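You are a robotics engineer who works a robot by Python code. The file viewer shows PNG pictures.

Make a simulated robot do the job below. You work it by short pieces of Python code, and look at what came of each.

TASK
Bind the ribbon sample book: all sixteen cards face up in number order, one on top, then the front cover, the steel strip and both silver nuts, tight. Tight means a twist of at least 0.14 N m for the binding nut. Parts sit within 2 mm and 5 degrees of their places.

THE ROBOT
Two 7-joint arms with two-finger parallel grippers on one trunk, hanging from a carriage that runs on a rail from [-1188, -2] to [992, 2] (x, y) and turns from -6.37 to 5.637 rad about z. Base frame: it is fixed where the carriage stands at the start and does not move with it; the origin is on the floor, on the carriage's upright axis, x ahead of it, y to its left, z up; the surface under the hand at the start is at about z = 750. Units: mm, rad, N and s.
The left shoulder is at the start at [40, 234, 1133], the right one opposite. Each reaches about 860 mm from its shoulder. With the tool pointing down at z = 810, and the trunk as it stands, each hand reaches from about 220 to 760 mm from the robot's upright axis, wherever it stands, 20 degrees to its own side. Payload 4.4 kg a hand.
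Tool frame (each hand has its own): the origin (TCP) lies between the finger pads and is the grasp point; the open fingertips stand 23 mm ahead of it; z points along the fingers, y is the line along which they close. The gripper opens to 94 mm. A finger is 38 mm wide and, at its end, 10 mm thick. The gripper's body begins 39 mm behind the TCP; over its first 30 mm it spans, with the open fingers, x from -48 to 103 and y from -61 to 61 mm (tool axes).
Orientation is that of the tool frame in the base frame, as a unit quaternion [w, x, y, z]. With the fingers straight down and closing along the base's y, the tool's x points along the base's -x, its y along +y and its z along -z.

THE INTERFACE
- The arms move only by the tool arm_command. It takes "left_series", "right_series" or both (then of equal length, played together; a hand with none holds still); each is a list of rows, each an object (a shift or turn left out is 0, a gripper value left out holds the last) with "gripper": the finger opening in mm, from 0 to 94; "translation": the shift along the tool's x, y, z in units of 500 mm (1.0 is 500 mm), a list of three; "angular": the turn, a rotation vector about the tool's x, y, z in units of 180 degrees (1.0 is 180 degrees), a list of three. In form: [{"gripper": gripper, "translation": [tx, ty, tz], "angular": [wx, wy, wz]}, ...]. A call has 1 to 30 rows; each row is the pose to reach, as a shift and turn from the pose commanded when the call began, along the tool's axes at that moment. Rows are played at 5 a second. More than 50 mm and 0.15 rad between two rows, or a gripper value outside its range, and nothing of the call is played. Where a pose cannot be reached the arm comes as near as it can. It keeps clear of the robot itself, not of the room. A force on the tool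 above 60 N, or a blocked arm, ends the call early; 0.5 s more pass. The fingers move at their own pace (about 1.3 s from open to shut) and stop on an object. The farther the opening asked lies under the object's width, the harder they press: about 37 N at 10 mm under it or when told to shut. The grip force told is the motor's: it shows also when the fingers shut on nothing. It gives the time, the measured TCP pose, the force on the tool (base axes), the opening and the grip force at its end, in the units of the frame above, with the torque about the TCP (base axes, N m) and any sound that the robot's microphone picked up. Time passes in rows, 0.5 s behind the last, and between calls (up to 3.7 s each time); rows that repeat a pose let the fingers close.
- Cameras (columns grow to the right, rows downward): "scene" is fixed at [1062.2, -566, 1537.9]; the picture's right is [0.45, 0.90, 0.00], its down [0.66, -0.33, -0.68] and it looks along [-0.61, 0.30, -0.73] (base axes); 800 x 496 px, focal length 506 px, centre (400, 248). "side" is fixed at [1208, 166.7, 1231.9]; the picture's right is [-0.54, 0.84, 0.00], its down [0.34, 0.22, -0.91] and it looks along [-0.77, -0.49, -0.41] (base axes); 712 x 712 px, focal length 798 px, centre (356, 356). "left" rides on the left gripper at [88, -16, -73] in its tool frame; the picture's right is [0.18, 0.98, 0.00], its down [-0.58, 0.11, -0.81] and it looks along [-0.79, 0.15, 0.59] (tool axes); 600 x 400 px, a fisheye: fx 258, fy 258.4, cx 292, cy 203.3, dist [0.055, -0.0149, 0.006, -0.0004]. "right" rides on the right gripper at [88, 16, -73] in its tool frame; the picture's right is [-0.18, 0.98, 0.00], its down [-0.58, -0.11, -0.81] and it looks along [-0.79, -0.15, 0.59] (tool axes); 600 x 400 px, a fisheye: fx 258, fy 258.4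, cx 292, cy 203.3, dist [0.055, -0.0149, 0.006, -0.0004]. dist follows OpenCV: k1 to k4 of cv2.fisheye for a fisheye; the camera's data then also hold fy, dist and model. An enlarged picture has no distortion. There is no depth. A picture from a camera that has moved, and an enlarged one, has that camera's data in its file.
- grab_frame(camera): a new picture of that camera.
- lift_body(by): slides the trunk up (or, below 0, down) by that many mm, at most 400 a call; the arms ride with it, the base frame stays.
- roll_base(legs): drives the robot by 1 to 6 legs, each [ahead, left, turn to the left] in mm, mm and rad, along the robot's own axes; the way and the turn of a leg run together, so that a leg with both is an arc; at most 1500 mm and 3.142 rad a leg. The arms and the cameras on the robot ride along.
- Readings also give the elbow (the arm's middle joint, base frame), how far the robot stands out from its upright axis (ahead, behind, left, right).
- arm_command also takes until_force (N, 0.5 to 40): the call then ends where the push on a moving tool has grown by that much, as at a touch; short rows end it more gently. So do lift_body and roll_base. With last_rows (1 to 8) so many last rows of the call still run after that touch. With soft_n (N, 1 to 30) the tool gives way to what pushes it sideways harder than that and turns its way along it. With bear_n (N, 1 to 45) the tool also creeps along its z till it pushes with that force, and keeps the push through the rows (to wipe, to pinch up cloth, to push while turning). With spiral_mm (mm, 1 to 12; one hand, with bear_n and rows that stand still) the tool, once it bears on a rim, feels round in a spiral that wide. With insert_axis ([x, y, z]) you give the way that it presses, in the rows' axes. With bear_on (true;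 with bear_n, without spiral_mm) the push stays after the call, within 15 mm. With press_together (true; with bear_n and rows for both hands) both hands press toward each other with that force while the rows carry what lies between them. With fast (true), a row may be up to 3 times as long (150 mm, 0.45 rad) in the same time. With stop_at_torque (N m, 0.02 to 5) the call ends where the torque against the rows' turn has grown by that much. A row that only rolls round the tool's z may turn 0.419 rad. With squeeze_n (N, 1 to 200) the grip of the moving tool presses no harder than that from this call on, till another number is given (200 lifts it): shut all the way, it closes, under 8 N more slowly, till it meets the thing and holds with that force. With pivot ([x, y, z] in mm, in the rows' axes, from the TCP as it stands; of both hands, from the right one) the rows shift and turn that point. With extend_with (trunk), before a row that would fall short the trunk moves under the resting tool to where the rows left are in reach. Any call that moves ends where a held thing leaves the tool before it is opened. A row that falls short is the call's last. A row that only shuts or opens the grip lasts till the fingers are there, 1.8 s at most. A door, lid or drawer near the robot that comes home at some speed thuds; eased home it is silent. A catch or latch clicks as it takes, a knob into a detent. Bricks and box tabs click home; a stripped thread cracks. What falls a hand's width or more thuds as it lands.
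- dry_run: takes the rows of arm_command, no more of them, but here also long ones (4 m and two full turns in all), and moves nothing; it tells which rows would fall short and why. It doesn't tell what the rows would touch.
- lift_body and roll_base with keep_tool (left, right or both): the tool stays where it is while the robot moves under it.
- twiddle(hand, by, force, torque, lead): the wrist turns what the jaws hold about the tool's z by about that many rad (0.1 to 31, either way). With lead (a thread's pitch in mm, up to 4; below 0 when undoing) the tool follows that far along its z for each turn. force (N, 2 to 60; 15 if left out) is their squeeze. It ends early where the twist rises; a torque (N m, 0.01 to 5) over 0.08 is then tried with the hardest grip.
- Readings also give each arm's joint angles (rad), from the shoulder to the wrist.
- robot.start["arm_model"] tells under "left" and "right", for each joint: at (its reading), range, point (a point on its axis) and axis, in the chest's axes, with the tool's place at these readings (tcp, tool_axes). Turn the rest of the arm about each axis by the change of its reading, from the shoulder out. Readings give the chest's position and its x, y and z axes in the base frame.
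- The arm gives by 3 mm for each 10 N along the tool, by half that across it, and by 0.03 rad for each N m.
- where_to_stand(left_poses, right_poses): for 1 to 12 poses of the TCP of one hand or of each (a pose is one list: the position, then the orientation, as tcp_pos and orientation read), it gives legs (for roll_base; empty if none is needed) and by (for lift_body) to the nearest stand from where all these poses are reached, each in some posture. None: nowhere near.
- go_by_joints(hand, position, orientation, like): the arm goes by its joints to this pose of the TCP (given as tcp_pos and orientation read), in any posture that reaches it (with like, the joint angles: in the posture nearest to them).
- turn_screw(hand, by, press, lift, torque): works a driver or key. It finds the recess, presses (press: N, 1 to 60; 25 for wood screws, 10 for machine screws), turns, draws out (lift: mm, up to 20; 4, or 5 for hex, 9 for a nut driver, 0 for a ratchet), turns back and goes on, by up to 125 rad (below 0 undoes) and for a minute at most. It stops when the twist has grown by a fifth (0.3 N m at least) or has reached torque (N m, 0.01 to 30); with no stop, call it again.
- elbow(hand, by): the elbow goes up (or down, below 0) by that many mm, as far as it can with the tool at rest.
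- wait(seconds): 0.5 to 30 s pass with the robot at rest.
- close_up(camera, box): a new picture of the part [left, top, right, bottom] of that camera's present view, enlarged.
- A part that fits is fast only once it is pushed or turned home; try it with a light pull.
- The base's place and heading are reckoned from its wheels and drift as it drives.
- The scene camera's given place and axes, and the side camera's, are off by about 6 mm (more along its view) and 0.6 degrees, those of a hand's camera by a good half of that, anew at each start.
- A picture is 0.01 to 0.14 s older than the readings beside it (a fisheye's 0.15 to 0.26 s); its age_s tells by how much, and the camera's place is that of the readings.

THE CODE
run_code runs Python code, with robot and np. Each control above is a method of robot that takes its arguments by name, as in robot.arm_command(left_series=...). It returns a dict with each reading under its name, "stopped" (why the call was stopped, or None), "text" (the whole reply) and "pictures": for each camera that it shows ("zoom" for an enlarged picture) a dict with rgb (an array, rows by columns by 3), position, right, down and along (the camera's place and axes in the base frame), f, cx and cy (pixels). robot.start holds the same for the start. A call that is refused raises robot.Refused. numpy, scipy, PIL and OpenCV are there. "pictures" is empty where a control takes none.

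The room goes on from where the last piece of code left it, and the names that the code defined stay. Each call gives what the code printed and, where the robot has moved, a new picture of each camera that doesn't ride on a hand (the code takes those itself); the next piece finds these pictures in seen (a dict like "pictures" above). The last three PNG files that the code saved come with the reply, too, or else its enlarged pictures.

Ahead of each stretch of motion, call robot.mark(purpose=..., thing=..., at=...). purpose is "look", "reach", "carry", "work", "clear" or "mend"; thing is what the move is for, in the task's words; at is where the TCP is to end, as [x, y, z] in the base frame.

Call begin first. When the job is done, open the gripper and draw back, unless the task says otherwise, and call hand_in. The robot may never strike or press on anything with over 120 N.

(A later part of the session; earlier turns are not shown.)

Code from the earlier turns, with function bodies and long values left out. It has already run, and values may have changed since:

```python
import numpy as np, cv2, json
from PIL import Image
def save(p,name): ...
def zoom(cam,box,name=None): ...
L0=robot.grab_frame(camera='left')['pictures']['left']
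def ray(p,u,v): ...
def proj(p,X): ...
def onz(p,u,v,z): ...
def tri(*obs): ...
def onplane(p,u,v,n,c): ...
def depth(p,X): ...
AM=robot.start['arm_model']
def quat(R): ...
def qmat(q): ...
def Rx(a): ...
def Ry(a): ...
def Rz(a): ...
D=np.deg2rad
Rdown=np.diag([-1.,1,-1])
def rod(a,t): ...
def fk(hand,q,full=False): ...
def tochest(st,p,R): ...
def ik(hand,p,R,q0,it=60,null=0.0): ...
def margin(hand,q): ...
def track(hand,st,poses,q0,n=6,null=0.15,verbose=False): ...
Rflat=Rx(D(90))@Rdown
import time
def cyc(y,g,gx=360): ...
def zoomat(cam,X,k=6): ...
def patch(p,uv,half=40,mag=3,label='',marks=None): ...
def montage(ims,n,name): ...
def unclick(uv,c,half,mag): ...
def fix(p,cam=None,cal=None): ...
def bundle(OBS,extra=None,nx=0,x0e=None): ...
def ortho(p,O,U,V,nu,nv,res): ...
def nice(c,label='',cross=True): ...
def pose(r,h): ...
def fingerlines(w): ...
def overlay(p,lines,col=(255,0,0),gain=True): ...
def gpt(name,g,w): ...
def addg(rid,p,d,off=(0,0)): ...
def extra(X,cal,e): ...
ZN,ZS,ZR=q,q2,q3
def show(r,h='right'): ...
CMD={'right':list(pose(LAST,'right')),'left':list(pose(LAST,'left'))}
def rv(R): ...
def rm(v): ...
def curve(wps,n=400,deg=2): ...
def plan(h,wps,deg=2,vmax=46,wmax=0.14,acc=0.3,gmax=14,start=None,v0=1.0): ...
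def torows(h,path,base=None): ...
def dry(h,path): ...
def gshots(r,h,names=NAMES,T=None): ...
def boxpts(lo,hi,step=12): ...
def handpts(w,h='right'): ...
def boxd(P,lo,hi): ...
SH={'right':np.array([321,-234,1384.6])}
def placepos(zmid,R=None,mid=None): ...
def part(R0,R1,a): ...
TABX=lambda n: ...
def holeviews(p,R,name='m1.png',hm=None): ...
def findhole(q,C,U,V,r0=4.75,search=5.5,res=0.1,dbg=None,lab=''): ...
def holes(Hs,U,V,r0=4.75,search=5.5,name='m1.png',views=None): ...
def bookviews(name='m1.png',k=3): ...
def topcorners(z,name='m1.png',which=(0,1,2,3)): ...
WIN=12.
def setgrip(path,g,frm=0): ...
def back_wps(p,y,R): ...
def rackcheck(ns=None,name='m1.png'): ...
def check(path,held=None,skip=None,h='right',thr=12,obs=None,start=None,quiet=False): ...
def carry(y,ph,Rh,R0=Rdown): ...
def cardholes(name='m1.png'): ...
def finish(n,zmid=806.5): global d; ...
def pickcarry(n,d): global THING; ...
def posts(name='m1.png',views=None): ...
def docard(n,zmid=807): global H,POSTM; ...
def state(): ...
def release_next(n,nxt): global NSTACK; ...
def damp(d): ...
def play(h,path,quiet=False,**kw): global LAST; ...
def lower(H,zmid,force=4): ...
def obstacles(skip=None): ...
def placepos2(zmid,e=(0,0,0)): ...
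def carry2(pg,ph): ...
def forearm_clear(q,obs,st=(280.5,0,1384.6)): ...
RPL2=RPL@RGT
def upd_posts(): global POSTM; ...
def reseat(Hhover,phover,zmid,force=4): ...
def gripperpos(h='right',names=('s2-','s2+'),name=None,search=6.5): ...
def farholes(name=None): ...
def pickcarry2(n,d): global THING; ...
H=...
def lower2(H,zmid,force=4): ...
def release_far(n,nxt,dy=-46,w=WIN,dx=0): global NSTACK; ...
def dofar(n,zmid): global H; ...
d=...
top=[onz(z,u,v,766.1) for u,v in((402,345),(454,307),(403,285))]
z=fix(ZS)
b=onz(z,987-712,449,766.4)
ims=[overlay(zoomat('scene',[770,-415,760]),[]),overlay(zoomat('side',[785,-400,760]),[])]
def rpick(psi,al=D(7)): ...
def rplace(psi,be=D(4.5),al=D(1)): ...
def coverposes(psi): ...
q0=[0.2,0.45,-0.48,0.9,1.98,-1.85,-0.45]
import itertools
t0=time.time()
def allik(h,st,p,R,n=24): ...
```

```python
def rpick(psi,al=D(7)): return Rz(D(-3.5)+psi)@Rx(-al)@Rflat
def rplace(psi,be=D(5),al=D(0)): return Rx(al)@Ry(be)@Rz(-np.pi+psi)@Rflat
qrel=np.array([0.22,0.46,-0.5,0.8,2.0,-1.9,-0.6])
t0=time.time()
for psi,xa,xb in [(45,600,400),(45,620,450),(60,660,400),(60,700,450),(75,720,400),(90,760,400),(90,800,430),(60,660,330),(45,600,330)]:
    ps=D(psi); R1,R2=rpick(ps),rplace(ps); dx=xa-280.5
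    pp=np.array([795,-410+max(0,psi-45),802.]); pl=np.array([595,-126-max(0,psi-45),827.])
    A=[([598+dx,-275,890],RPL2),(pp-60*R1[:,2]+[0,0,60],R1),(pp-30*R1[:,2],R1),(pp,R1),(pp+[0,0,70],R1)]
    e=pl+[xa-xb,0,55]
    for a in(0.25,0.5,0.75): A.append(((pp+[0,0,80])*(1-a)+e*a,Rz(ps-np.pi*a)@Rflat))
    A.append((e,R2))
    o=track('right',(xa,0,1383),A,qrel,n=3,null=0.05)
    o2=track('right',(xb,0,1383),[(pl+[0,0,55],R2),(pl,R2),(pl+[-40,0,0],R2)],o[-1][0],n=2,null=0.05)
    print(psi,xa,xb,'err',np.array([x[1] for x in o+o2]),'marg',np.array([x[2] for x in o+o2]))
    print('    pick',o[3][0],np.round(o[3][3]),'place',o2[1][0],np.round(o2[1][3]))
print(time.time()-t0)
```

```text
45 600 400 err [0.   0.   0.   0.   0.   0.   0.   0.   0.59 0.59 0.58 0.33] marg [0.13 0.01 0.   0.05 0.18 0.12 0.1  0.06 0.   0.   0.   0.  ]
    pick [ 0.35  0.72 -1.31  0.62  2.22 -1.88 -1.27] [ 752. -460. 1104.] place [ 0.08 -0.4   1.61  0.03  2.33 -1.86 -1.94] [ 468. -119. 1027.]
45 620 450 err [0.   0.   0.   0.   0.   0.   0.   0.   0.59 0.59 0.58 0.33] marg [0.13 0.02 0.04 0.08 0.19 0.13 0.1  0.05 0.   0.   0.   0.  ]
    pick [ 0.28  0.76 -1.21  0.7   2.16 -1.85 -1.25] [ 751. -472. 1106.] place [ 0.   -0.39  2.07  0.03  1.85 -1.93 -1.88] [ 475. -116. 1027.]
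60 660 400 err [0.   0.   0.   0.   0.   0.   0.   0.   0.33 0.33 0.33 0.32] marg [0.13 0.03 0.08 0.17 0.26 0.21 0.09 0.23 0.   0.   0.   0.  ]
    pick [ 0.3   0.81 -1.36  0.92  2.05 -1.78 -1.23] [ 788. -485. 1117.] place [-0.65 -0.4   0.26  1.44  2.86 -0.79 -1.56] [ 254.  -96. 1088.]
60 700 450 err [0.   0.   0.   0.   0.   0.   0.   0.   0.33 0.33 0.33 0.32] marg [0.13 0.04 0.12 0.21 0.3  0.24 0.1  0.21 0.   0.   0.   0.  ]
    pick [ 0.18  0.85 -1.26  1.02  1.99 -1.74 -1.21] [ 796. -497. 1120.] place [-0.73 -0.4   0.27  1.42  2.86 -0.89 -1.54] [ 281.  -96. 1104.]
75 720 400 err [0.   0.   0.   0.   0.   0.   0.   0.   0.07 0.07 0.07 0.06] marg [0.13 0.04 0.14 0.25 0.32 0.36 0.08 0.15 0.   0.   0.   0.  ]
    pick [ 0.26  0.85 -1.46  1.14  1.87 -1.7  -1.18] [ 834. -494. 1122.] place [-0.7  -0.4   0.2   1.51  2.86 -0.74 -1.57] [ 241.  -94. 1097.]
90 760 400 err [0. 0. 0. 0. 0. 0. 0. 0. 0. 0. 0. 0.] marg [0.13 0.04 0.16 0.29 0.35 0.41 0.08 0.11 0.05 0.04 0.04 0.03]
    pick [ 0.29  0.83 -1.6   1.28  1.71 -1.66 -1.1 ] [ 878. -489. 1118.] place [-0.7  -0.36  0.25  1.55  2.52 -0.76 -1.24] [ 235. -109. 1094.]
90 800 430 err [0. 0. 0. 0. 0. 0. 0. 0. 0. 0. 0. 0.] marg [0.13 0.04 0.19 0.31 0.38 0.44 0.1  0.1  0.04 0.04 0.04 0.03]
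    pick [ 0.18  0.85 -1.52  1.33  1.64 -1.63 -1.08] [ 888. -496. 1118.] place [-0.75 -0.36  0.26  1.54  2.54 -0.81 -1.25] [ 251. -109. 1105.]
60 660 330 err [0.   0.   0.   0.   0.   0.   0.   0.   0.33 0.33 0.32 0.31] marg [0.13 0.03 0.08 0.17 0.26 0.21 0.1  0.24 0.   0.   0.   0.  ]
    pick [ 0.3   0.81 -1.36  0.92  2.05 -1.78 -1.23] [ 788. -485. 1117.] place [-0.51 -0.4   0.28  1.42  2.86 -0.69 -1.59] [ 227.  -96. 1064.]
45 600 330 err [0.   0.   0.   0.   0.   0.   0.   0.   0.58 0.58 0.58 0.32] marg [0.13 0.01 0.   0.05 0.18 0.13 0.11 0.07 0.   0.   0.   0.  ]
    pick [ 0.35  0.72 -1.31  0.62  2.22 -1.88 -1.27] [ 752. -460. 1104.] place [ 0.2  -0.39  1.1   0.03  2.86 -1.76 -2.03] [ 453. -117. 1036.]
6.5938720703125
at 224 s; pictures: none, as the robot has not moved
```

```python
L1=robot.grab_frame(camera='left')['pictures']['left']
im=cv2.resize(overlay(L1,[([862,-740,750],[862,-48,750]),([1020,-480,760],[1020,-280,760]),([862,-480,760],[1020,-480,760]),([862,-280,760],[1020,-280,760])]),None,fx=2,fy=2,interpolation=cv2.INTER_CUBIC)
Image.fromarray(im).save('m1.png'); print(proj(L1,[1208,167,1232]))
Rr=robot.grab_frame(camera='right')['pictures']['right']
im=cv2.resize(overlay(Rr,[([862,-740,750],[862,-48,750])]),None,fx=2,fy=2,interpolation=cv2.INTER_CUBIC); Image.fromarray(im).save('m2.png')
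def trackst(h,seq,q,null=0.05,n=3):
    out=[];prev=None
    for st,p,R in seq:
        em=0;mm=9
        for a in([1] if prev is None else np.linspace(0,1,n+1)[1:]):
            s_=st if prev is None else np.array(prev[0])*(1-a)+np.array(st)*a
            pp=p if prev is None else np.array(prev[1])*(1-a)+np.array(p)*a
            RR=R if prev is None else part(prev[2],R,a)
            q,e=ik(h,*tochest(s_,pp,RR),q,null=null); em=max(em,e); mm=min(mm,margin(h,q).min())
        out.append((q.copy(),em,mm,Rz(st[1])@fk(h,q,True)[2][3]+[st[0],0,st[2]])); prev=(st,p,R)
    return out
for psi,xa,xb in[(90,680,340),(90,720,340),(90,720,400),(75,660,340)]:
    ps=D(psi); R1,R2=rpick(ps),rplace(ps); A=(xa,0,1383); B=(xb,0,1383); S=(281,0,1383)
    pp=np.array([800,-372,802.]); pl=np.array([585,-165,828.]); Rm=Rz(D(10))@Rflat
    seq=[(S,[598,-268,837],RPL2),(S,[660,-320,880],RPL2),(A,[660,-320,880],RPL2),(A,pp-40*R1[:,2]+[0,0,70],R1),(A,pp-30*R1[:,2],R1),(A,pp,R1),(A,pp+[0,0,80],R1),(A,[720,-300,900],Rm),(B,[720,-300,900],Rm),(B,[640,-210,900],Rz(D(-45))@Rflat),(B,pl+[0,0,55],R2),(B,pl,R2),(B,pl+[-35,0,0],R2),(B,[620,-176,920],Ry(D(-45))@Rdown)]
    o=trackst('right',seq,qrel,n=4)
    print(psi,xa,xb)
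    for s_,x in zip(seq,o): print('   ',np.round(s_[1]),x[0],'%.3f %.2f'%x[1:3],np.round(x[3]))
```

```text
[[322.2  334.97]]
90 680 340
    [ 598 -268  837] [ 0.26  0.48 -0.58  0.75  2.02 -1.93 -0.62] 0.000 0.08 [ 435. -392. 1061.]
    [ 660 -320  880] [ 0.52  0.55 -0.92  0.54  2.29 -2.01 -0.68] 0.000 0.00 [ 502. -408. 1104.]
    [ 660 -320  880] [-0.49  1.01 -0.8   1.49  2.32 -1.44 -1.01] 0.000 0.21 [ 638. -541. 1181.]
    [ 840. -374.  877.] [ 0.42  0.89 -1.4   1.38  1.75 -1.96 -1.01] 0.000 0.04 [ 831. -506. 1148.]
    [ 830. -374.  806.] [ 0.51  0.72 -1.69  1.05  1.82 -1.81 -1.21] 0.000 0.10 [ 864. -458. 1118.]
    [ 800. -372.  802.] [ 0.51  0.74 -1.78  1.11  1.86 -1.73 -1.2 ] 0.000 0.22 [ 859. -465. 1121.]
    [ 800. -372.  882.] [ 0.62  0.94 -1.82  1.49  1.9  -1.73 -1.02] 0.000 0.28 [ 857. -519. 1180.]
    [ 720 -300  900] [-0.17  1.16 -1.26  1.6   2.82 -1.18 -1.32] 0.000 0.04 [ 699. -565. 1206.]
    [ 720 -300  900] [ 0.33  0.72 -0.84  0.98  2.51 -1.61 -0.64] 0.000 0.11 [ 497. -464. 1109.]
    [ 640 -210  900] [-0.49  0.39 -0.15  1.69  2.43 -0.7  -0.69] 0.000 0.32 [ 245. -374. 1061.]
    [ 585. -165.  883.] [-0.71 -0.38  0.18  1.77  2.39 -0.55 -1.11] 0.000 0.02 [ 175.  -99. 1099.]
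    [ 585. -165.  828.] [-0.61 -0.37  0.24  1.54  2.48 -0.67 -1.22] 0.000 0.03 [ 203. -107. 1077.]
    [ 550. -165.  828.] [-0.68 -0.37  0.25  1.55  2.5  -0.73 -1.24] 0.000 0.03 [ 184. -105. 1090.]
    [ 620 -176  920] [-0.26  0.65 -0.84  2.2   2.64  1.14 -1.98] 0.000 0.14 [ 321. -443. 1076.]
90 720 340
    [ 598 -268  837] [ 0.26  0.48 -0.58  0.75  2.02 -1.93 -0.62] 0.000 0.08 [ 435. -392. 1061.]
    [ 660 -320  880] [ 0.52  0.55 -0.92  0.54  2.29 -2.01 -0.68] 0.000 0.00 [ 502. -408. 1104.]
    [ 660 -320  880] [-0.56  1.02 -0.81  1.49  2.31 -1.41 -1.09] 0.000 0.23 [ 664. -541. 1188.]
    [ 840. -374.  877.] [ 0.27  0.93 -1.28  1.47  1.68 -1.95 -0.98] 0.000 0.05 [ 836. -517. 1147.]
    [ 830. -374.  806.] [ 0.4   0.78 -1.59  1.15  1.74 -1.79 -1.16] 0.000 0.11 [ 872. -475. 1117.]
    [ 800. -372.  802.] [ 0.41  0.79 -1.7   1.2   1.79 -1.69 -1.15] 0.000 0.25 [ 871. -480. 1121.]
    [ 800. -372.  882.] [ 0.52  0.99 -1.75  1.56  1.84 -1.69 -0.98] 0.000 0.32 [ 870. -530. 1179.]
    [ 720 -300  900] [-0.24  1.16 -1.28  1.6   2.82 -1.17 -1.41] 0.000 0.04 [ 727. -566. 1209.]
    [ 720 -300  900] [ 0.33  0.72 -0.84  0.98  2.51 -1.61 -0.64] 0.000 0.10 [ 497. -464. 1110.]
    [ 640 -210  900] [-0.49  0.4  -0.15  1.69  2.43 -0.7  -0.69] 0.000 0.32 [ 245. -374. 1061.]
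    [ 585. -165.  883.] [-0.71 -0.38  0.18  1.77  2.39 -0.55 -1.11] 0.000 0.02 [ 175.  -99. 1099.]
    [ 585. -165.  828.] [-0.61 -0.37  0.24  1.54  2.48 -0.67 -1.22] 0.000 0.03 [ 203. -107. 1077.]
    [ 550. -165.  828.] [-0.68 -0.37  0.25  1.55  2.5  -0.73 -1.24] 0.000 0.03 [ 184. -105. 1090.]
    [ 620 -176  920] [-0.26  0.65 -0.84  2.2   2.64  1.14 -1.98] 0.000 0.14 [ 321. -443. 1076.]
90 720 400
    [ 598 -268  837] [ 0.26  0.48 -0.58  0.75  2.02 -1.93 -0.62] 0.000 0.08 [ 435. -392. 1061.]
    [ 660 -320  880] [ 0.52  0.55 -0.92  0.54  2.29 -2.01 -0.68] 0.000 0.00 [ 502. -408. 1104.]
    [ 660 -320  880] [-0.56  1.02 -0.81  1.49  2.31 -1.41 -1.09] 0.000 0.23 [ 664. -541. 1188.]
    [ 840. -374.  877.] [ 0.27  0.93 -1.28  1.47  1.68 -1.95 -0.98] 0.000 0.05 [ 836. -517. 1147.]
    [ 830. -374.  806.] [ 0.4   0.78 -1.59  1.15  1.74 -1.79 -1.16] 0.000 0.11 [ 872. -475. 1117.]
    [ 800. -372.  802.] [ 0.41  0.79 -1.7   1.2   1.79 -1.69 -1.15] 0.000 0.25 [ 871. -480. 1121.]
    [ 800. -372.  882.] [ 0.52  0.99 -1.75  1.56  1.84 -1.69 -0.98] 0.000 0.32 [ 870. -530. 1179.]
    [ 720 -300  900] [-0.24  1.16 -1.28  1.6   2.82 -1.17 -1.41] 0.000 0.04 [ 727. -566. 1209.]
    [ 720 -300  900] [ 0.18  0.83 -0.83  1.19  2.55 -1.51 -0.69] 0.000 0.10 [ 509. -495. 1121.]
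    [ 640 -210  900] [-0.63  0.39 -0.13  1.75  2.48 -0.75 -0.79] 0.000 0.27 [ 259. -373. 1084.]
    [ 585. -165.  883.] [-0.84 -0.39  0.18  1.78  2.47 -0.66 -1.17] 0.000 0.01 [ 201.  -98. 1127.]
    [ 585. -165.  828.] [-0.72 -0.37  0.25  1.55  2.52 -0.77 -1.25] 0.000 0.02 [ 230. -106. 1099.]
    [ 550. -165.  828.] [-0.78 -0.38  0.26  1.54  2.54 -0.85 -1.26] 0.000 0.02 [ 215. -103. 1112.]
    [ 620 -176  920] [-0.51  0.59 -0.72  2.26  2.5   1.05 -2.03] 0.000 0.10 [ 303. -426. 1091.]
75 660 340
    [ 598 -268  837] [ 0.26  0.48 -0.58  0.75  2.02 -1.93 -0.62] 0.000 0.08 [ 435. -392. 1061.]
    [ 660 -320  880] [ 0.52  0.55 -0.92  0.54  2.29 -2.01 -0.68] 0.000 0.00 [ 502. -408. 1104.]
    [ 660 -320  880] [-0.45  1.01 -0.8   1.49  2.33 -1.46 -0.98] 0.000 0.21 [ 625. -540. 1177.]
    [ 838. -385.  877.] [ 0.32  0.9  -1.2   1.27  1.85 -1.97 -1.  ] 0.000 0.04 [ 791. -511. 1145.]
    [ 828. -381.  806.] [ 0.44  0.74 -1.5   0.92  1.92 -1.85 -1.23] 0.000 0.08 [ 828. -462. 1113.]
    [ 800. -372.  802.] [ 0.44  0.76 -1.61  1.01  1.98 -1.75 -1.21] 0.000 0.19 [ 824. -471. 1119.]
    [ 800. -372.  882.] [ 0.53  0.98 -1.65  1.41  2.04 -1.71 -1.02] 0.000 0.27 [ 817. -528. 1180.]
    [ 720 -300  900] [-0.16  1.15 -1.22  1.59  2.8  -1.2  -1.27] 0.000 0.06 [ 682. -564. 1203.]
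    [ 720 -300  900] [ 0.33  0.72 -0.82  0.98  2.5  -1.62 -0.64] 0.000 0.12 [ 496. -463. 1108.]
    [ 640 -210  900] [-0.49  0.39 -0.15  1.69  2.42 -0.71 -0.68] 0.000 0.33 [ 245. -373. 1061.]
    [ 585. -165.  883.] [-0.71 -0.4   0.12  1.75  2.86 -0.5  -1.57] 0.060 0.00 [ 177.  -92. 1101.]
    [ 585. -165.  828.] [-0.6  -0.4   0.21  1.51  2.86 -0.65 -1.58] 0.058 0.00 [ 209.  -94. 1079.]
    [ 550. -165.  828.] [-0.67 -0.4   0.21  1.52  2.86 -0.7  -1.57] 0.049 0.00 [ 188.  -94. 1092.]
    [ 620 -176  920] [-0.37  0.55 -0.68  2.2   2.66  1.07 -2.14] 0.000 0.02 [ 283. -413. 1067.]
at 224 s; pictures: m1.png, m2.png
```

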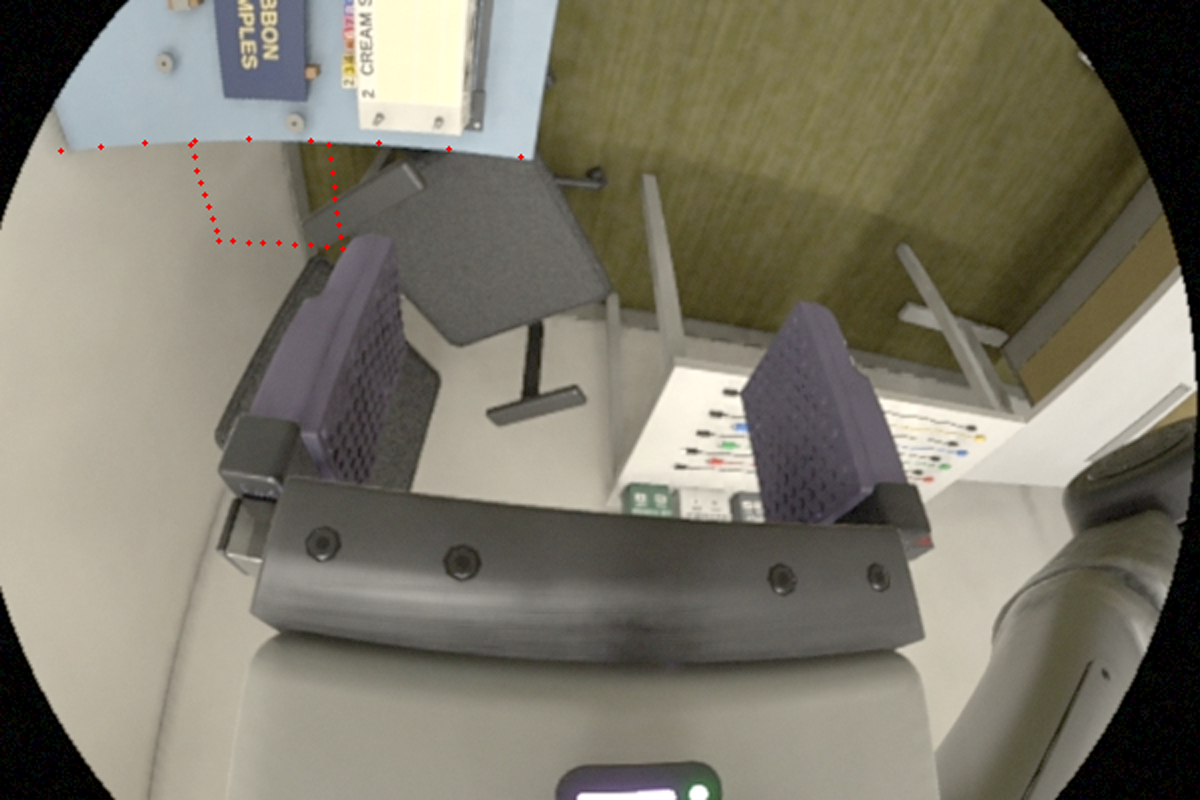

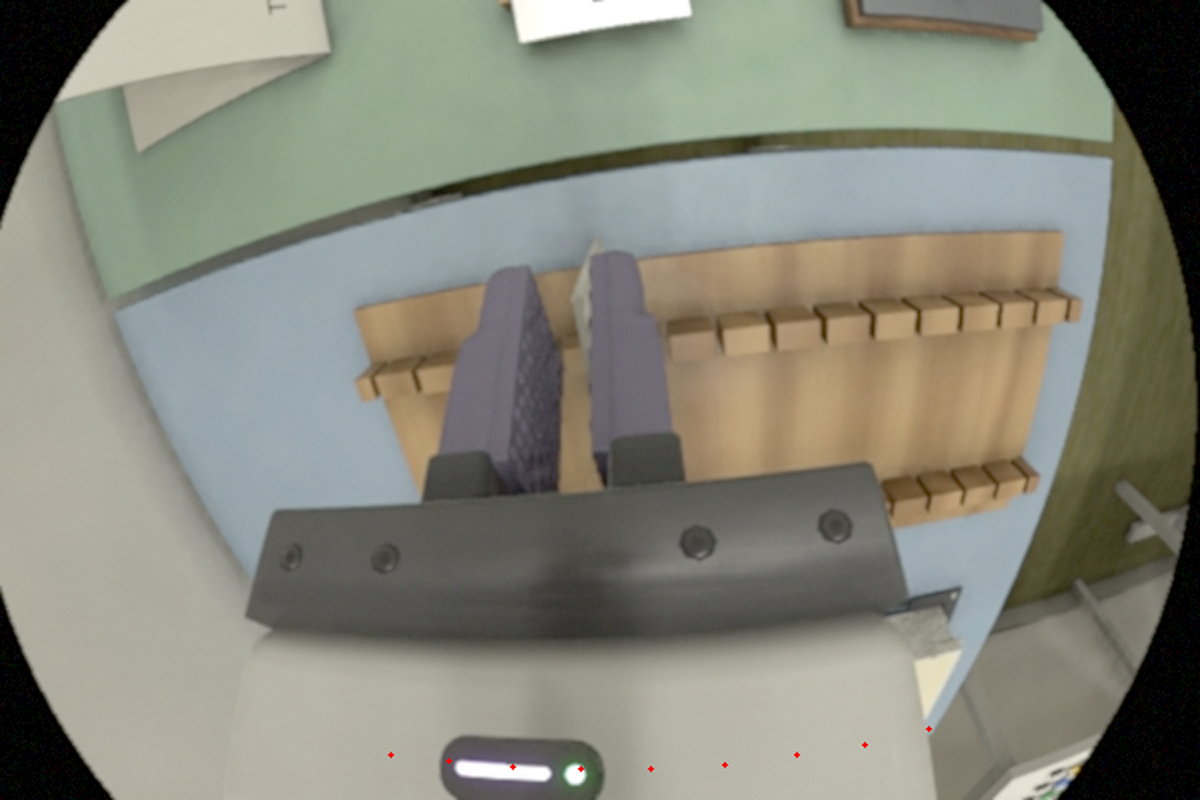

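```python
print('seat corner',tri((L1,611/2,288/2),(L0,295,226)))
for nm,(u,v) in {'seat a':(611,288),'seat b':(458,345),'seat c':(538,160)}.items(): print(nm,onz(L1,u/2,v/2,480))
for nm,(u,v) in {'arm near front':(415,172),'arm near back':(305,232),'arm far front':(582,395),'arm far back':(490,415)}.items(): print(nm,[onz(L1,u/2,v/2,z) for z in(650,700)])
print('back near bottom',[onz(L1,325/2,258/2,z) for z in(520,580,640)])
print('back near top',[onz(L1,218/2,438/2,z) for z in(900,1000,1100)])
print('back far bottom',[onz(L1,438/2,378/2,z) for z in(520,580,640)])
print('board leg',onz(L1,650/2,176/2,0),onz(L1,903/2,246/2,0))
# where the side camera would show in the earlier flat-pose picture
Rq=qmat([-0.041,0.043,0.719,0.692]); pc=dict(L1); pc['position']=np.array([678,-220.3,825.1])+Rq@[88,16,-73]
pc['right']=Rq@[-0.18,0.98,0];pc['down']=Rq@[-0.58,-0.11,-0.81];pc['along']=Rq@[-0.79,-0.15,0.59]; print(proj(pc,[[1208,167,1232],[1062,-566,1538]]))
im=np.array(Image.open('r0.png')); Image.fromarray(cv2.resize(im,None,fx=2,fy=2,interpolation=cv2.INTER_CUBIC)).save('m1.png')
```

```text
seat corner (array([1297.95,  171.59,  443.19]), array([1.53, 1.53]))
seat a [1267.46  161.66  480.  ]
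seat b [1504.61 -159.21  480.  ]
seat c [1000.59  -28.26  480.  ]
arm near front [array([ 955.43, -201.65,  650.  ]), array([ 926.81, -188.71,  700.  ])]
arm near back [array([1079.91, -393.87,  650.  ]), array([1041.95, -366.53,  700.  ])]
arm far front [array([1426.07,  129.29,  650.  ]), array([1362.18,  117.43,  700.  ])]
arm far back [array([1536.8,  -61.1,  650. ]), array([1464.61,  -58.69,  700.  ])]
back near bottom [array([1241.01, -432.27,  520.  ]), array([1190.76, -401.91,  580.  ]), array([1140.52, -371.56,  640.  ])]
back near top [array([1344.09, -541.88,  900.  ]), array([1159.36, -418.94, 1000.  ]), array([ 974.63, -296.01, 1100.  ])]
back far bottom [array([1589.67, -203.78,  520.  ]), array([1513.18, -190.62,  580.  ]), array([1436.69, -177.47,  640.  ])]
board leg [1235.64  285.23    0.  ] [1242.61 1189.94    0.  ]
[[481.32 174.64]
 [690.89 401.9 ]]
at 224 s; pictures: m1.png
```

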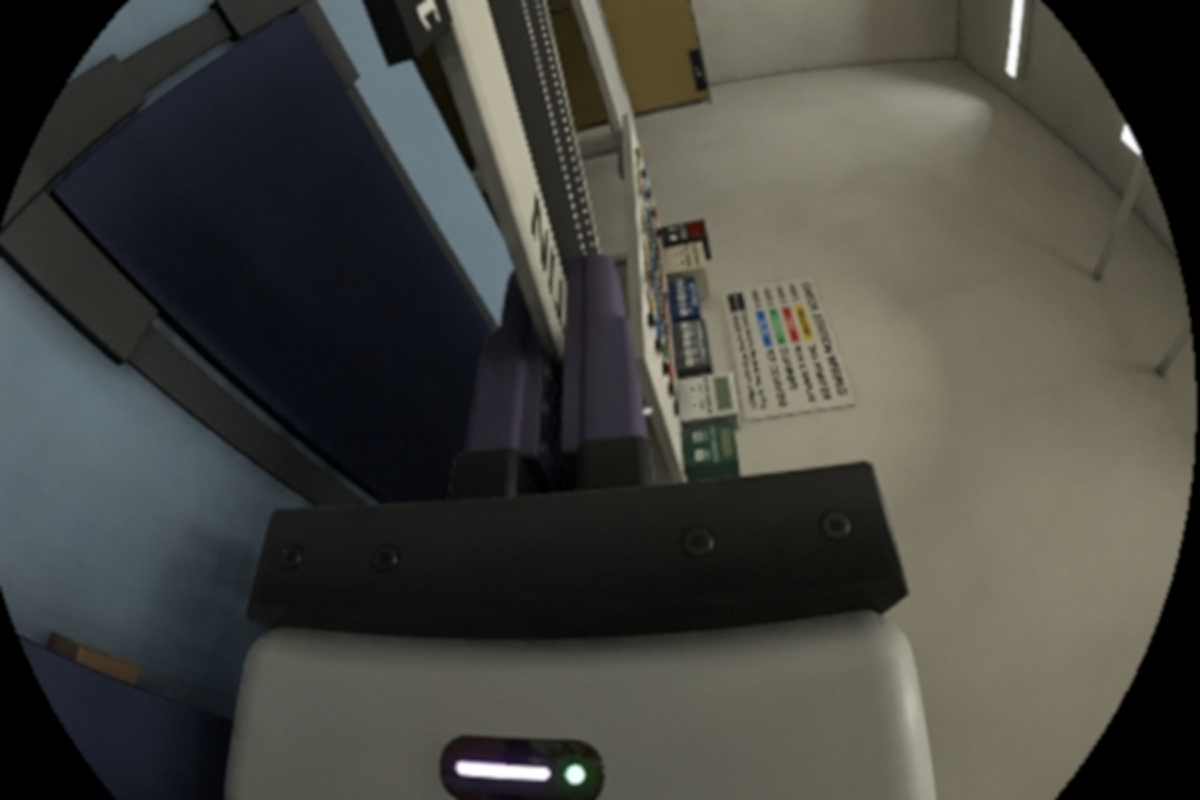

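```python
t0=time.time()
for psi,xa,xb in[(105,760,340),(115,780,340),(115,840,340),(125,860,340),(115,800,400),(105,760,400)]:
    ps=D(psi); R1,R2=rpick(ps),rplace(ps); A=(xa,0,1383); B=(xb,0,1383); S=(281,0,1383)
    pp=np.array([800,-392,802.]); pl=np.array([585,-146,828.]); Rm=Rz(D(15))@Rflat
    seq=[(S,[598,-268,837],RPL2),(S,[610,-300,880],RPL2),(A,[610,-300,880],RPL2),(A,pp-40*R1[:,2]+[0,0,60],R1),(A,pp-30*R1[:,2],R1),(A,pp,R1),(A,pp+[0,0,70],R1),(A,[700,-260,890],Rm),(B,[700,-260,890],Rm),(B,pl+[0,0,55],R2),(B,pl,R2),(B,pl+[-35,0,0],R2),(B,[620,-200,940],Rx(D(30))@Rdown),(B,[840,-176,900],Rdown)]
    o=trackst('right',seq,qrel,n=5)
    print(psi,xa,xb)
    for i,(s_,x) in enumerate(zip(seq,o)):
        if i>=2: print('   ',np.round(s_[1]),x[0],'%.3f %.2f'%x[1:3],np.round(x[3]))
print(time.time()-t0)
```

```text
105 760 340
    [ 610 -300  880] [-0.77  0.93 -0.72  1.47  2.19 -1.37 -1.18] 0.000 0.27 [ 650. -522. 1193.]
    [ 839. -384.  867.] [ 0.27  0.92 -1.42  1.54  1.48 -1.96 -1.01] 0.000 0.05 [ 873. -514. 1143.]
    [ 829. -386.  806.] [ 0.42  0.78 -1.75  1.28  1.58 -1.76 -1.14] 0.000 0.10 [ 913. -477. 1119.]
    [ 800. -392.  802.] [ 0.43  0.8  -1.84  1.3   1.61 -1.67 -1.13] 0.000 0.27 [ 910. -481. 1122.]
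    [ 800. -392.  872.] [ 0.52  0.96 -1.88  1.61  1.63 -1.7  -0.99] 0.000 0.31 [ 911. -524. 1171.]
    [ 700 -260  890] [-0.3   1.09 -1.32  1.62  2.71 -1.07 -1.43] 0.000 0.15 [ 749. -551. 1188.]
    [ 700 -260  890] [ 0.32  0.69 -0.88  1.05  2.46 -1.58 -0.64] 0.000 0.20 [ 494. -454. 1100.]
    [ 585. -146.  883.] [-0.72 -0.14  0.01  1.78  2.37 -0.51 -0.99] 0.000 0.26 [ 160. -180. 1083.]
    [ 585. -146.  828.] [-0.62 -0.22  0.13  1.55  2.32 -0.69 -1.02] 0.000 0.18 [ 194. -155. 1066.]
    [ 550. -146.  828.] [-0.68 -0.25  0.15  1.56  2.33 -0.76 -1.05] 0.000 0.16 [ 174. -148. 1081.]
    [ 620 -200  940] [ 1.36  0.84 -2.57  2.08  2.86  0.23 -0.54] 0.150 0.00 [ 631. -502. 1301.]
    [ 840 -176  900] [ 1.45  0.37 -2.41  1.46  1.52 -0.68  1.17] 0.411 0.00 [ 731. -351. 1316.]
115 780 340
    [ 610 -300  880] [-0.79  0.92 -0.73  1.45  2.19 -1.36 -1.22] 0.000 0.28 [ 663. -519. 1195.]
    [ 837. -377.  867.] [ 0.31  0.9  -1.55  1.62  1.39 -1.96 -0.97] 0.000 0.05 [ 900. -508. 1138.]
    [ 828. -381.  806.] [ 0.44  0.76 -1.85  1.35  1.48 -1.75 -1.08] 0.000 0.11 [ 937. -470. 1114.]
    [ 800. -392.  802.] [ 0.43  0.77 -1.92  1.36  1.49 -1.68 -1.08] 0.000 0.27 [ 931. -475. 1116.]
    [ 800. -392.  872.] [ 0.52  0.93 -1.95  1.67  1.51 -1.73 -0.94] 0.000 0.28 [ 934. -516. 1162.]
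    [ 700 -260  890] [-0.33  1.08 -1.33  1.61  2.71 -1.06 -1.47] 0.000 0.15 [ 761. -550. 1188.]
    [ 700 -260  890] [ 0.32  0.69 -0.88  1.05  2.46 -1.58 -0.64] 0.000 0.20 [ 494. -454. 1100.]
    [ 585. -146.  883.] [-0.69  0.02 -0.07  1.78  2.35 -0.52 -0.88] 0.000 0.36 [ 166. -239. 1074.]
    [ 585. -146.  828.] [-0.6  -0.11  0.07  1.55  2.24 -0.73 -0.89] 0.000 0.29 [ 195. -196. 1058.]
    [ 550. -146.  828.] [-0.67 -0.15  0.12  1.56  2.22 -0.81 -0.9 ] 0.000 0.25 [ 175. -182. 1072.]
    [ 620 -200  940] [-0.15  0.77 -0.49  2.15  0.97 -1.24  0.66] 0.000 0.36 [ 365. -485. 1103.]
    [ 840 -176  900] [ 0.53  0.42 -0.85  1.46  0.66 -1.56  0.69] 0.000 0.45 [ 577. -367. 1092.]
115 840 340
    [ 610 -300  880] [-0.85  0.88 -0.76  1.36  2.17 -1.34 -1.34] 0.000 0.29 [ 702. -508. 1197.]
    [ 837. -377.  867.] [ 0.12  0.93 -1.44  1.68  1.29 -1.94 -0.94] 0.000 0.07 [ 913. -516. 1137.]
    [ 828. -381.  806.] [ 0.28  0.8  -1.74  1.42  1.37 -1.73 -1.03] 0.000 0.12 [ 952. -482. 1110.]
    [ 800. -392.  802.] [ 0.28  0.81 -1.83  1.41  1.39 -1.65 -1.03] 0.000 0.30 [ 951. -485. 1112.]
    [ 800. -392.  872.] [ 0.36  0.96 -1.88  1.72  1.41 -1.69 -0.89] 0.000 0.32 [ 955. -525. 1157.]
    [ 700 -260  890] [-0.48  1.04 -1.28  1.56  2.68 -1.06 -1.57] 0.000 0.19 [ 790. -543. 1188.]
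    [ 700 -260  890] [ 0.31  0.68 -0.85  1.05  2.44 -1.59 -0.63] 0.000 0.23 [ 492. -452. 1098.]
    [ 585. -146.  883.] [-0.69  0.02 -0.07  1.78  2.34 -0.53 -0.87] 0.000 0.38 [ 166. -238. 1074.]
    [ 585. -146.  828.] [-0.6  -0.11  0.07  1.55  2.24 -0.73 -0.89] 0.000 0.29 [ 195. -195. 1058.]
    [ 550. -146.  828.] [-0.67 -0.15  0.12  1.56  2.22 -0.81 -0.9 ] 0.000 0.25 [ 175. -182. 1072.]
    [ 620 -200  940] [-0.15  0.77 -0.49  2.15  0.97 -1.24  0.66] 0.000 0.36 [ 365. -485. 1103.]
    [ 840 -176  900] [ 0.53  0.42 -0.85  1.46  0.66 -1.56  0.69] 0.000 0.45 [ 576. -367. 1092.]
125 860 340
    [ 610 -300  880] [-0.87  0.86 -0.77  1.33  2.17 -1.33 -1.39] 0.000 0.29 [ 715. -503. 1197.]
    [ 834. -371.  867.] [ 0.14  0.89 -1.57  1.73  1.18 -1.96 -0.89] 0.000 0.04 [ 936. -507. 1127.]
    [ 825. -376.  806.] [ 0.29  0.76 -1.86  1.46  1.28 -1.75 -0.97] 0.000 0.10 [ 975. -470. 1100.]
    [ 800. -392.  802.] [ 0.28  0.77 -1.92  1.45  1.27 -1.67 -0.97] 0.000 0.28 [ 970. -474. 1102.]
    [ 800. -392.  872.] [ 0.35  0.92 -1.96  1.75  1.29 -1.73 -0.83] 0.000 0.28 [ 976. -514. 1143.]
    [ 700 -260  890] [-0.51  1.03 -1.28  1.53  2.68 -1.06 -1.61] 0.000 0.18 [ 801. -540. 1187.]
    [ 700 -260  890] [ 0.31  0.68 -0.86  1.05  2.44 -1.59 -0.63] 0.000 0.23 [ 492. -452. 1098.]
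    [ 585. -146.  883.] [-0.65  0.17 -0.15  1.77  2.33 -0.56 -0.78] 0.000 0.39 [ 181. -292. 1069.]
    [ 585. -146.  828.] [-0.57  0.01  0.    1.54  2.2  -0.78 -0.78] 0.000 0.41 [ 203. -238. 1051.]
    [ 550. -146.  828.] [-0.64 -0.05  0.07  1.55  2.15 -0.87 -0.79] 0.000 0.35 [ 181. -218. 1064.]
    [ 620 -200  940] [-0.15  0.77 -0.48  2.15  0.97 -1.25  0.66] 0.000 0.36 [ 365. -484. 1102.]
    [ 840 -176  900] [ 0.53  0.42 -0.85  1.46  0.66 -1.56  0.69] 0.000 0.45 [ 576. -367. 1091.]
115 800 400
    [ 610 -300  880] [-0.81  0.91 -0.74  1.42  2.18 -1.35 -1.26] 0.000 0.28 [ 676. -516. 1196.]
    [ 837. -377.  867.] [ 0.24  0.91 -1.5   1.64  1.35 -1.96 -0.96] 0.000 0.05 [ 902. -512. 1137.]
    [ 828. -381.  806.] [ 0.39  0.77 -1.81  1.38  1.45 -1.75 -1.06] 0.000 0.11 [ 942. -475. 1113.]
    [ 800. -392.  802.] [ 0.38  0.79 -1.89  1.38  1.46 -1.67 -1.06] 0.000 0.28 [ 938. -478. 1115.]
    [ 800. -392.  872.] [ 0.47  0.94 -1.93  1.69  1.47 -1.71 -0.92] 0.000 0.29 [ 941. -520. 1160.]
    [ 700 -260  890] [-0.38  1.07 -1.31  1.6   2.7  -1.06 -1.51] 0.000 0.16 [ 771. -548. 1188.]
    [ 700 -260  890] [ 0.17  0.79 -0.87  1.24  2.48 -1.49 -0.67] 0.000 0.21 [ 508. -482. 1109.]
    [ 585. -146.  883.] [-0.82 -0.   -0.05  1.79  2.41 -0.63 -0.98] 0.000 0.32 [ 188. -231. 1105.]
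    [ 585. -146.  828.] [-0.72 -0.13  0.09  1.56  2.28 -0.82 -0.97] 0.000 0.27 [ 219. -189. 1082.]
    [ 550. -146.  828.] [-0.77 -0.17  0.14  1.56  2.26 -0.91 -0.98] 0.000 0.23 [ 204. -175. 1097.]
    [ 620 -200  940] [-0.39  0.73 -0.37  2.27  0.88 -1.25  0.62] 0.000 0.24 [ 360. -477. 1107.]
    [ 840 -176  900] [ 0.36  0.46 -0.76  1.68  0.58 -1.63  0.73] 0.000 0.32 [ 584. -380. 1068.]
105 760 400
    [ 610 -300  880] [-0.77  0.93 -0.72  1.47  2.19 -1.37 -1.18] 0.000 0.27 [ 650. -522. 1193.]
    [ 839. -384.  867.] [ 0.27  0.92 -1.42  1.54  1.48 -1.96 -1.01] 0.000 0.05 [ 873. -514. 1143.]
    [ 829. -386.  806.] [ 0.42  0.78 -1.75  1.28  1.58 -1.76 -1.14] 0.000 0.10 [ 913. -477. 1119.]
    [ 800. -392.  802.] [ 0.43  0.8  -1.84  1.3   1.61 -1.67 -1.13] 0.000 0.27 [ 910. -481. 1122.]
    [ 800. -392.  872.] [ 0.52  0.96 -1.88  1.61  1.63 -1.7  -0.99] 0.000 0.31 [ 911. -524. 1171.]
    [ 700 -260  890] [-0.3   1.09 -1.32  1.62  2.71 -1.07 -1.43] 0.000 0.15 [ 749. -551. 1188.]
    [ 700 -260  890] [ 0.18  0.79 -0.87  1.24  2.48 -1.48 -0.68] 0.000 0.20 [ 509. -483. 1110.]
    [ 585. -146.  883.] [-0.84 -0.16  0.02  1.79  2.44 -0.63 -1.08] 0.000 0.24 [ 185. -175. 1114.]
    [ 585. -146.  828.] [-0.73 -0.24  0.15  1.56  2.37 -0.79 -1.09] 0.000 0.16 [ 220. -150. 1090.]
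    [ 550. -146.  828.] [-0.79 -0.26  0.18  1.55  2.37 -0.87 -1.11] 0.000 0.14 [ 205. -143. 1105.]
    [ 620 -200  940] [-0.4   0.7  -0.34  2.27  0.88 -1.28  0.6 ] 0.000 0.24 [ 353. -469. 1102.]
    [ 840 -176  900] [ 0.35  0.45 -0.74  1.68  0.56 -1.64  0.71] 0.000 0.32 [ 582. -377. 1066.]
3.3871216773986816
at 224 s; pictures: none, as the robot has not moved
```

```python
def dofar(n,zmid):
    global H
    if not upd_posts(): return False
    H=pickcarry2(n,d)
    if H is None or abs(np.linalg.norm(H[1]-H[0])-63.85)>0.4: return False
    ph_=CMD['right'][0].copy()
    r=lower2(H,zmid,force=3.5)
    if r['stopped'] and CMD['right'][0][2]>zmid+26.5+2.5: r=reseat(H,ph_,zmid,force=3.5)
    return r is not None
print(dofar(1,808.8)); state()
```

```text
hole [ 801.63 -208.01  822.4 ] gap 0.14 [2.04 0.05 1.97 0.03]
  hole [ 801.6  -144.13  822.31] gap 0.13 [2.01 0.08 1.97 0.02]
  posts [ 801.61 -176.07  822.36] spacing 63.88 yaw mrad 0.4
  rows 21 reach 343..646 {('held', 'post2'): (8.0, 20)}
  grip 2.7 36.7 [-0.3, 0.4, -0.6] [0.06, -0.05, 0.09] [-0.225, 0.001, 0.974, 0.0]
  hole [ 324.88 -404.68  889.48] gap 5.80 [0.88 0.08 2.02 0.05]
  hole [ 328.32 -323.44  891.65] gap 7.28 [1.82 0.28 2.01 0.14]
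  hand true-cmd [-0.51  2.45 -1.27] each [-2.23  1.07 -2.35  1.2   3.83 -0.18]
  grip point error [0. 0. 0.]
t 230.2 stop None | tcp [597.5, -219.9, 858.8] [-0.202, -0.112, 0.692, 0.684] F [0.2, -0.7, -1.3] T [0.0, 0.07, 0.01] w 2.3 36.7 elbow [408.2, -388.0, 1052.0] q [0.171, 0.466, -0.513, 0.997, 2.014, -1.831, -0.457] chest [281.2, 1.5, 1384.8]
   >> ["right joints allow a turn about the tool's z of: [3.665, -2.618]"]
   rows 21 meas-cmd [-0.84  1.64 -1.07] [-4.99 -0.65 -2.62]
  hole [ 798.88 -209.89  835.5 ] gap 0.06 [4.81 0.04 4.79 0.03]
  hole [ 799.03 -146.05  832.9 ] gap 0.02 [4.84 0.03 4.79 0.02]
  mid-post [-2.84 -1.95] z 832.71 spacing 63.90 yaw mrad -2.3 pitch mrad -40.7 in card axes [-202.06   -1.01   44.44]
t 231.9 stop None | tcp [599.1, -219.0, 835.0] [-0.202, -0.112, 0.692, 0.684] F [-0.1, 0.5, -0.7] T [-0.03, 0.07, 0.01] w 2.3 36.7 elbow [423.6, -367.3, 1050.0] q [0.227, 0.415, -0.538, 0.829, 1.972, -1.861, -0.555] chest [281.3, 1.5, 1384.7]
   >> ["right joints allow a turn about the tool's z of: [3.665, -2.443]"]
   rows 7 meas-cmd [-1.48  1.17 -0.7 ] [-4.99 -0.65 -2.62]
True
at 232 s; pictures: scene, side, m2.png, m1.png
```

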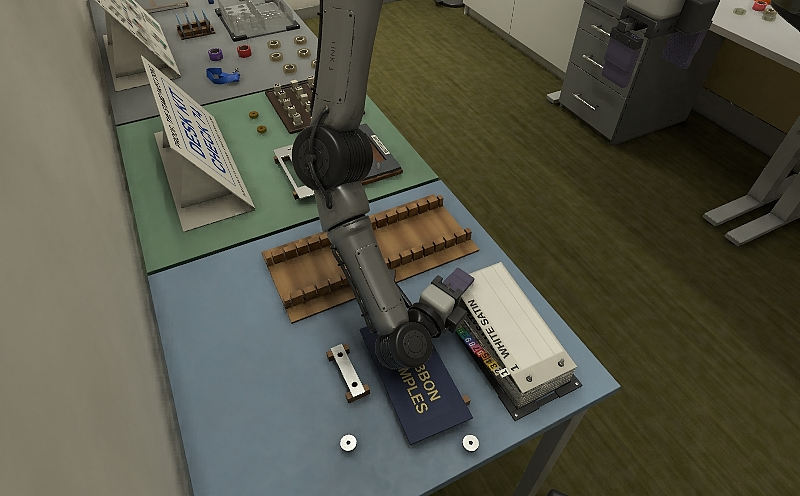

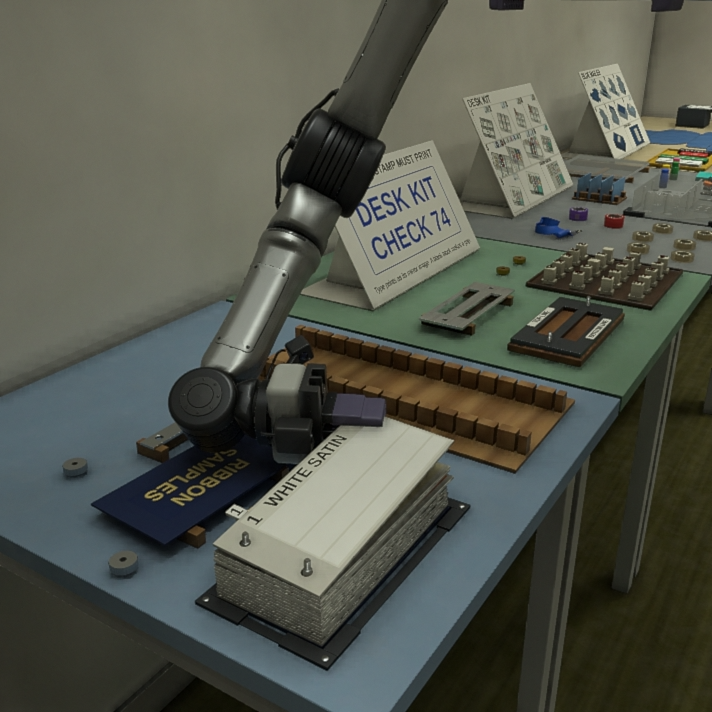

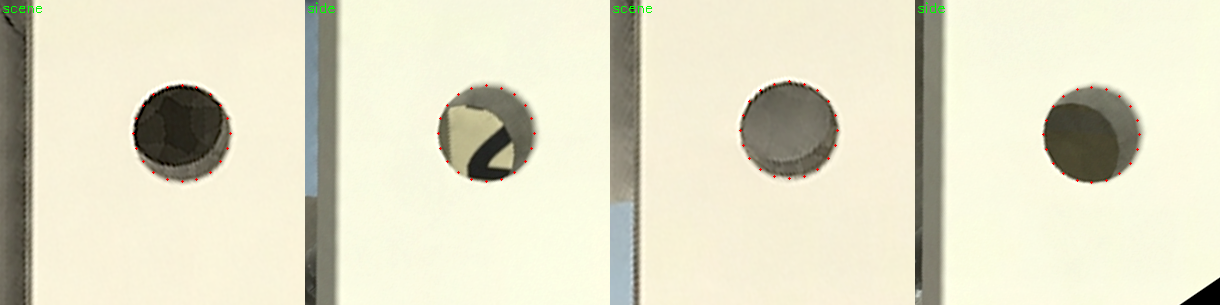

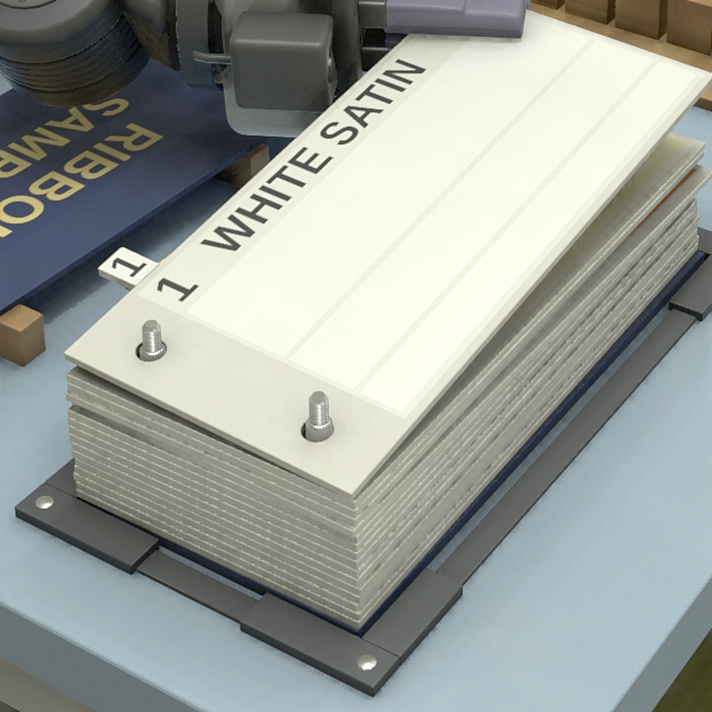

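```python
p,R=CMD['right']; out=p+[0,-46,2.5]
robot.mark(purpose='clear',thing='card 1',at=[615,-300,878])
b=plan('right',[(p+[0,-28,1.5],R,WIN,0.9),(out+[0,-6,0],R,WIN,0.8),([615,-300,878],Rz(D(30))@Rx(-D(7))@Rflat,WIN)],start=(p,R,WIN),v0=0.9)
k=next(i for i,x in enumerate(b) if x[0][2]>p[2]+18)
path=[(p,R,WIN)]+setgrip(b,76.,k)
res=check(path,thr=10); print(dry('right',path))
if not any(v[0]<2 for v in res.values()):
    r=play('right',path); NSTACK=16
state(); topcorners(805.6,'m2.png')
```

```text
rows 7 reach 648..672 {('fing', 'stack'): (9.6, 0), ('body', 'stack'): (8.3, 0), ('wrist', 'cover'): (7.0, 0)}
every row is in reach
t 234.4 stop None | tcp [613.0, -299.6, 878.0] [-0.168, -0.195, 0.724, 0.64] F [0.0, -0.6, -0.1] T [-0.04, -0.01, 0.01] w 76.5 0.0 elbow [423.7, -436.0, 1083.1] q [0.248, 0.62, -0.581, 0.998, 2.005, -1.88, -0.628] chest [280.9, 0.7, 1383.7]
   >> ["right joints allow a turn about the tool's z of: [3.84, -2.269]"]
   rows 7 meas-cmd [-2.   0.4  0. ] [ 0.97 -6.75 -3.01]
at 234 s; pictures: scene, side, m1.png, m2.png
```

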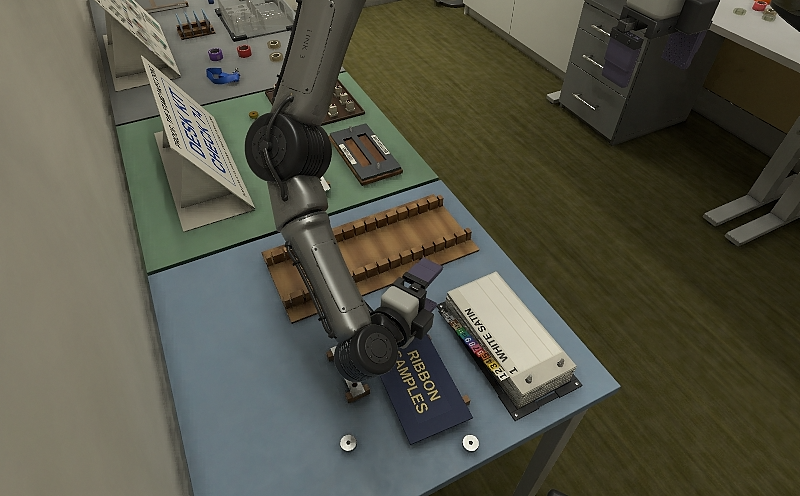

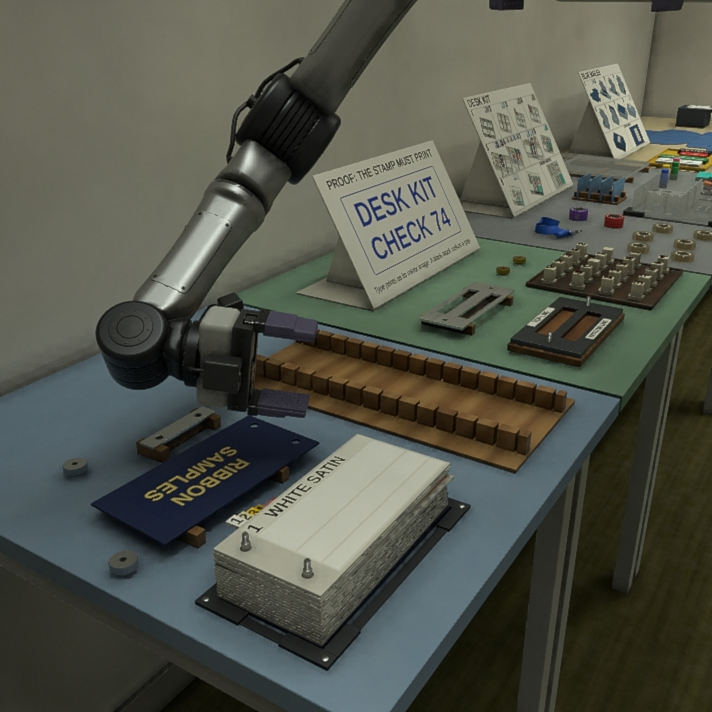

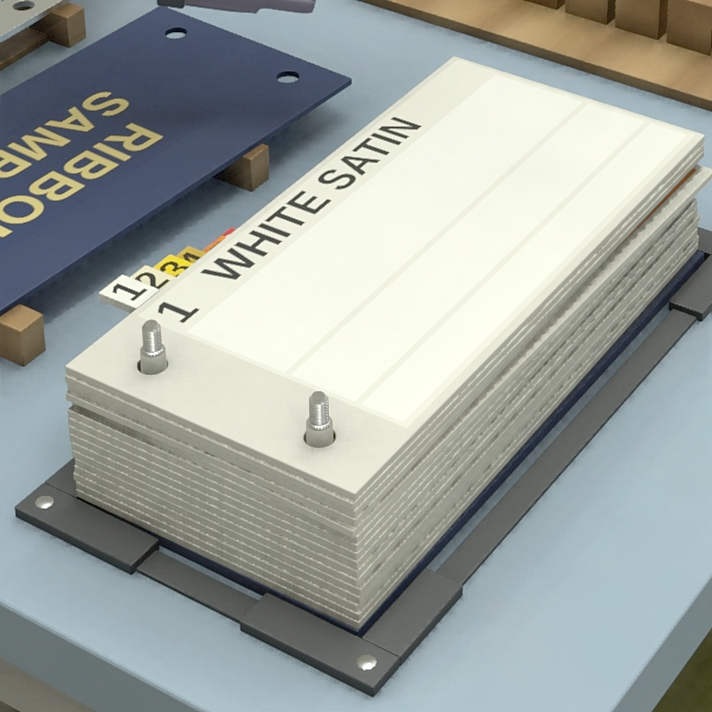

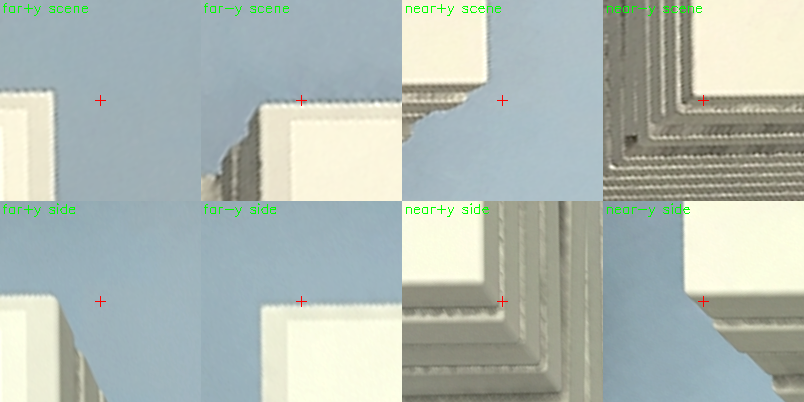

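```python
robot.mark(purpose='reach',thing='front cover',at=[835,-385,803])
r=robot.roll_base(legs=[[490,0,0]],keep_tool='right'); show(r); LAST=r; print(r['chest axes'],r['robot x, y, heading'])
CMD['right']=list(pose(r,'right'))
SH['right']=np.array(r['chest position'])+[40,-234.4,0]
CH=holes([[582.24,-381.75,769.25],[586.22,-317.89,769.23]],[0,1,0],[1,0,0],search=3,name=None)
P=np.array([794.9,-417.5,769.2]); montage([nice(ortho(fix(zoomat(c,P)),P,[0,1,0],[1,0,0],201,201,0.1),c) for c in('scene','side')],2,'m2.png')
```

```text
t 244.7 stop None | tcp [616.2, -300.2, 878.5] [-0.167, -0.194, 0.725, 0.64] F [-0.3, 0.4, -0.3] T [0.04, 0.01, 0.02] w 76.5 0.1 elbow [626.9, -510.1, 1209.0] q [-0.932, 0.867, -0.464, 1.571, 1.944, -1.333, -1.189] chest [776.2, 1.6, 1383.1]
[[1.0, -0.0016, 0.0004], [0.0016, 1.0, 0.0], [-0.0004, 0.0, 1.0]] [775.4, 1.3, 0.002]
  hole [ 584.58 -380.27  770.3 ] gap 1.01 [4.22 0.24 4.86 0.05]
  hole [ 587.69 -316.28  770.83] gap 1.12 [4.63 0.44 4.85 0.05]
at 245 s; pictures: scene, side, m2.png
```

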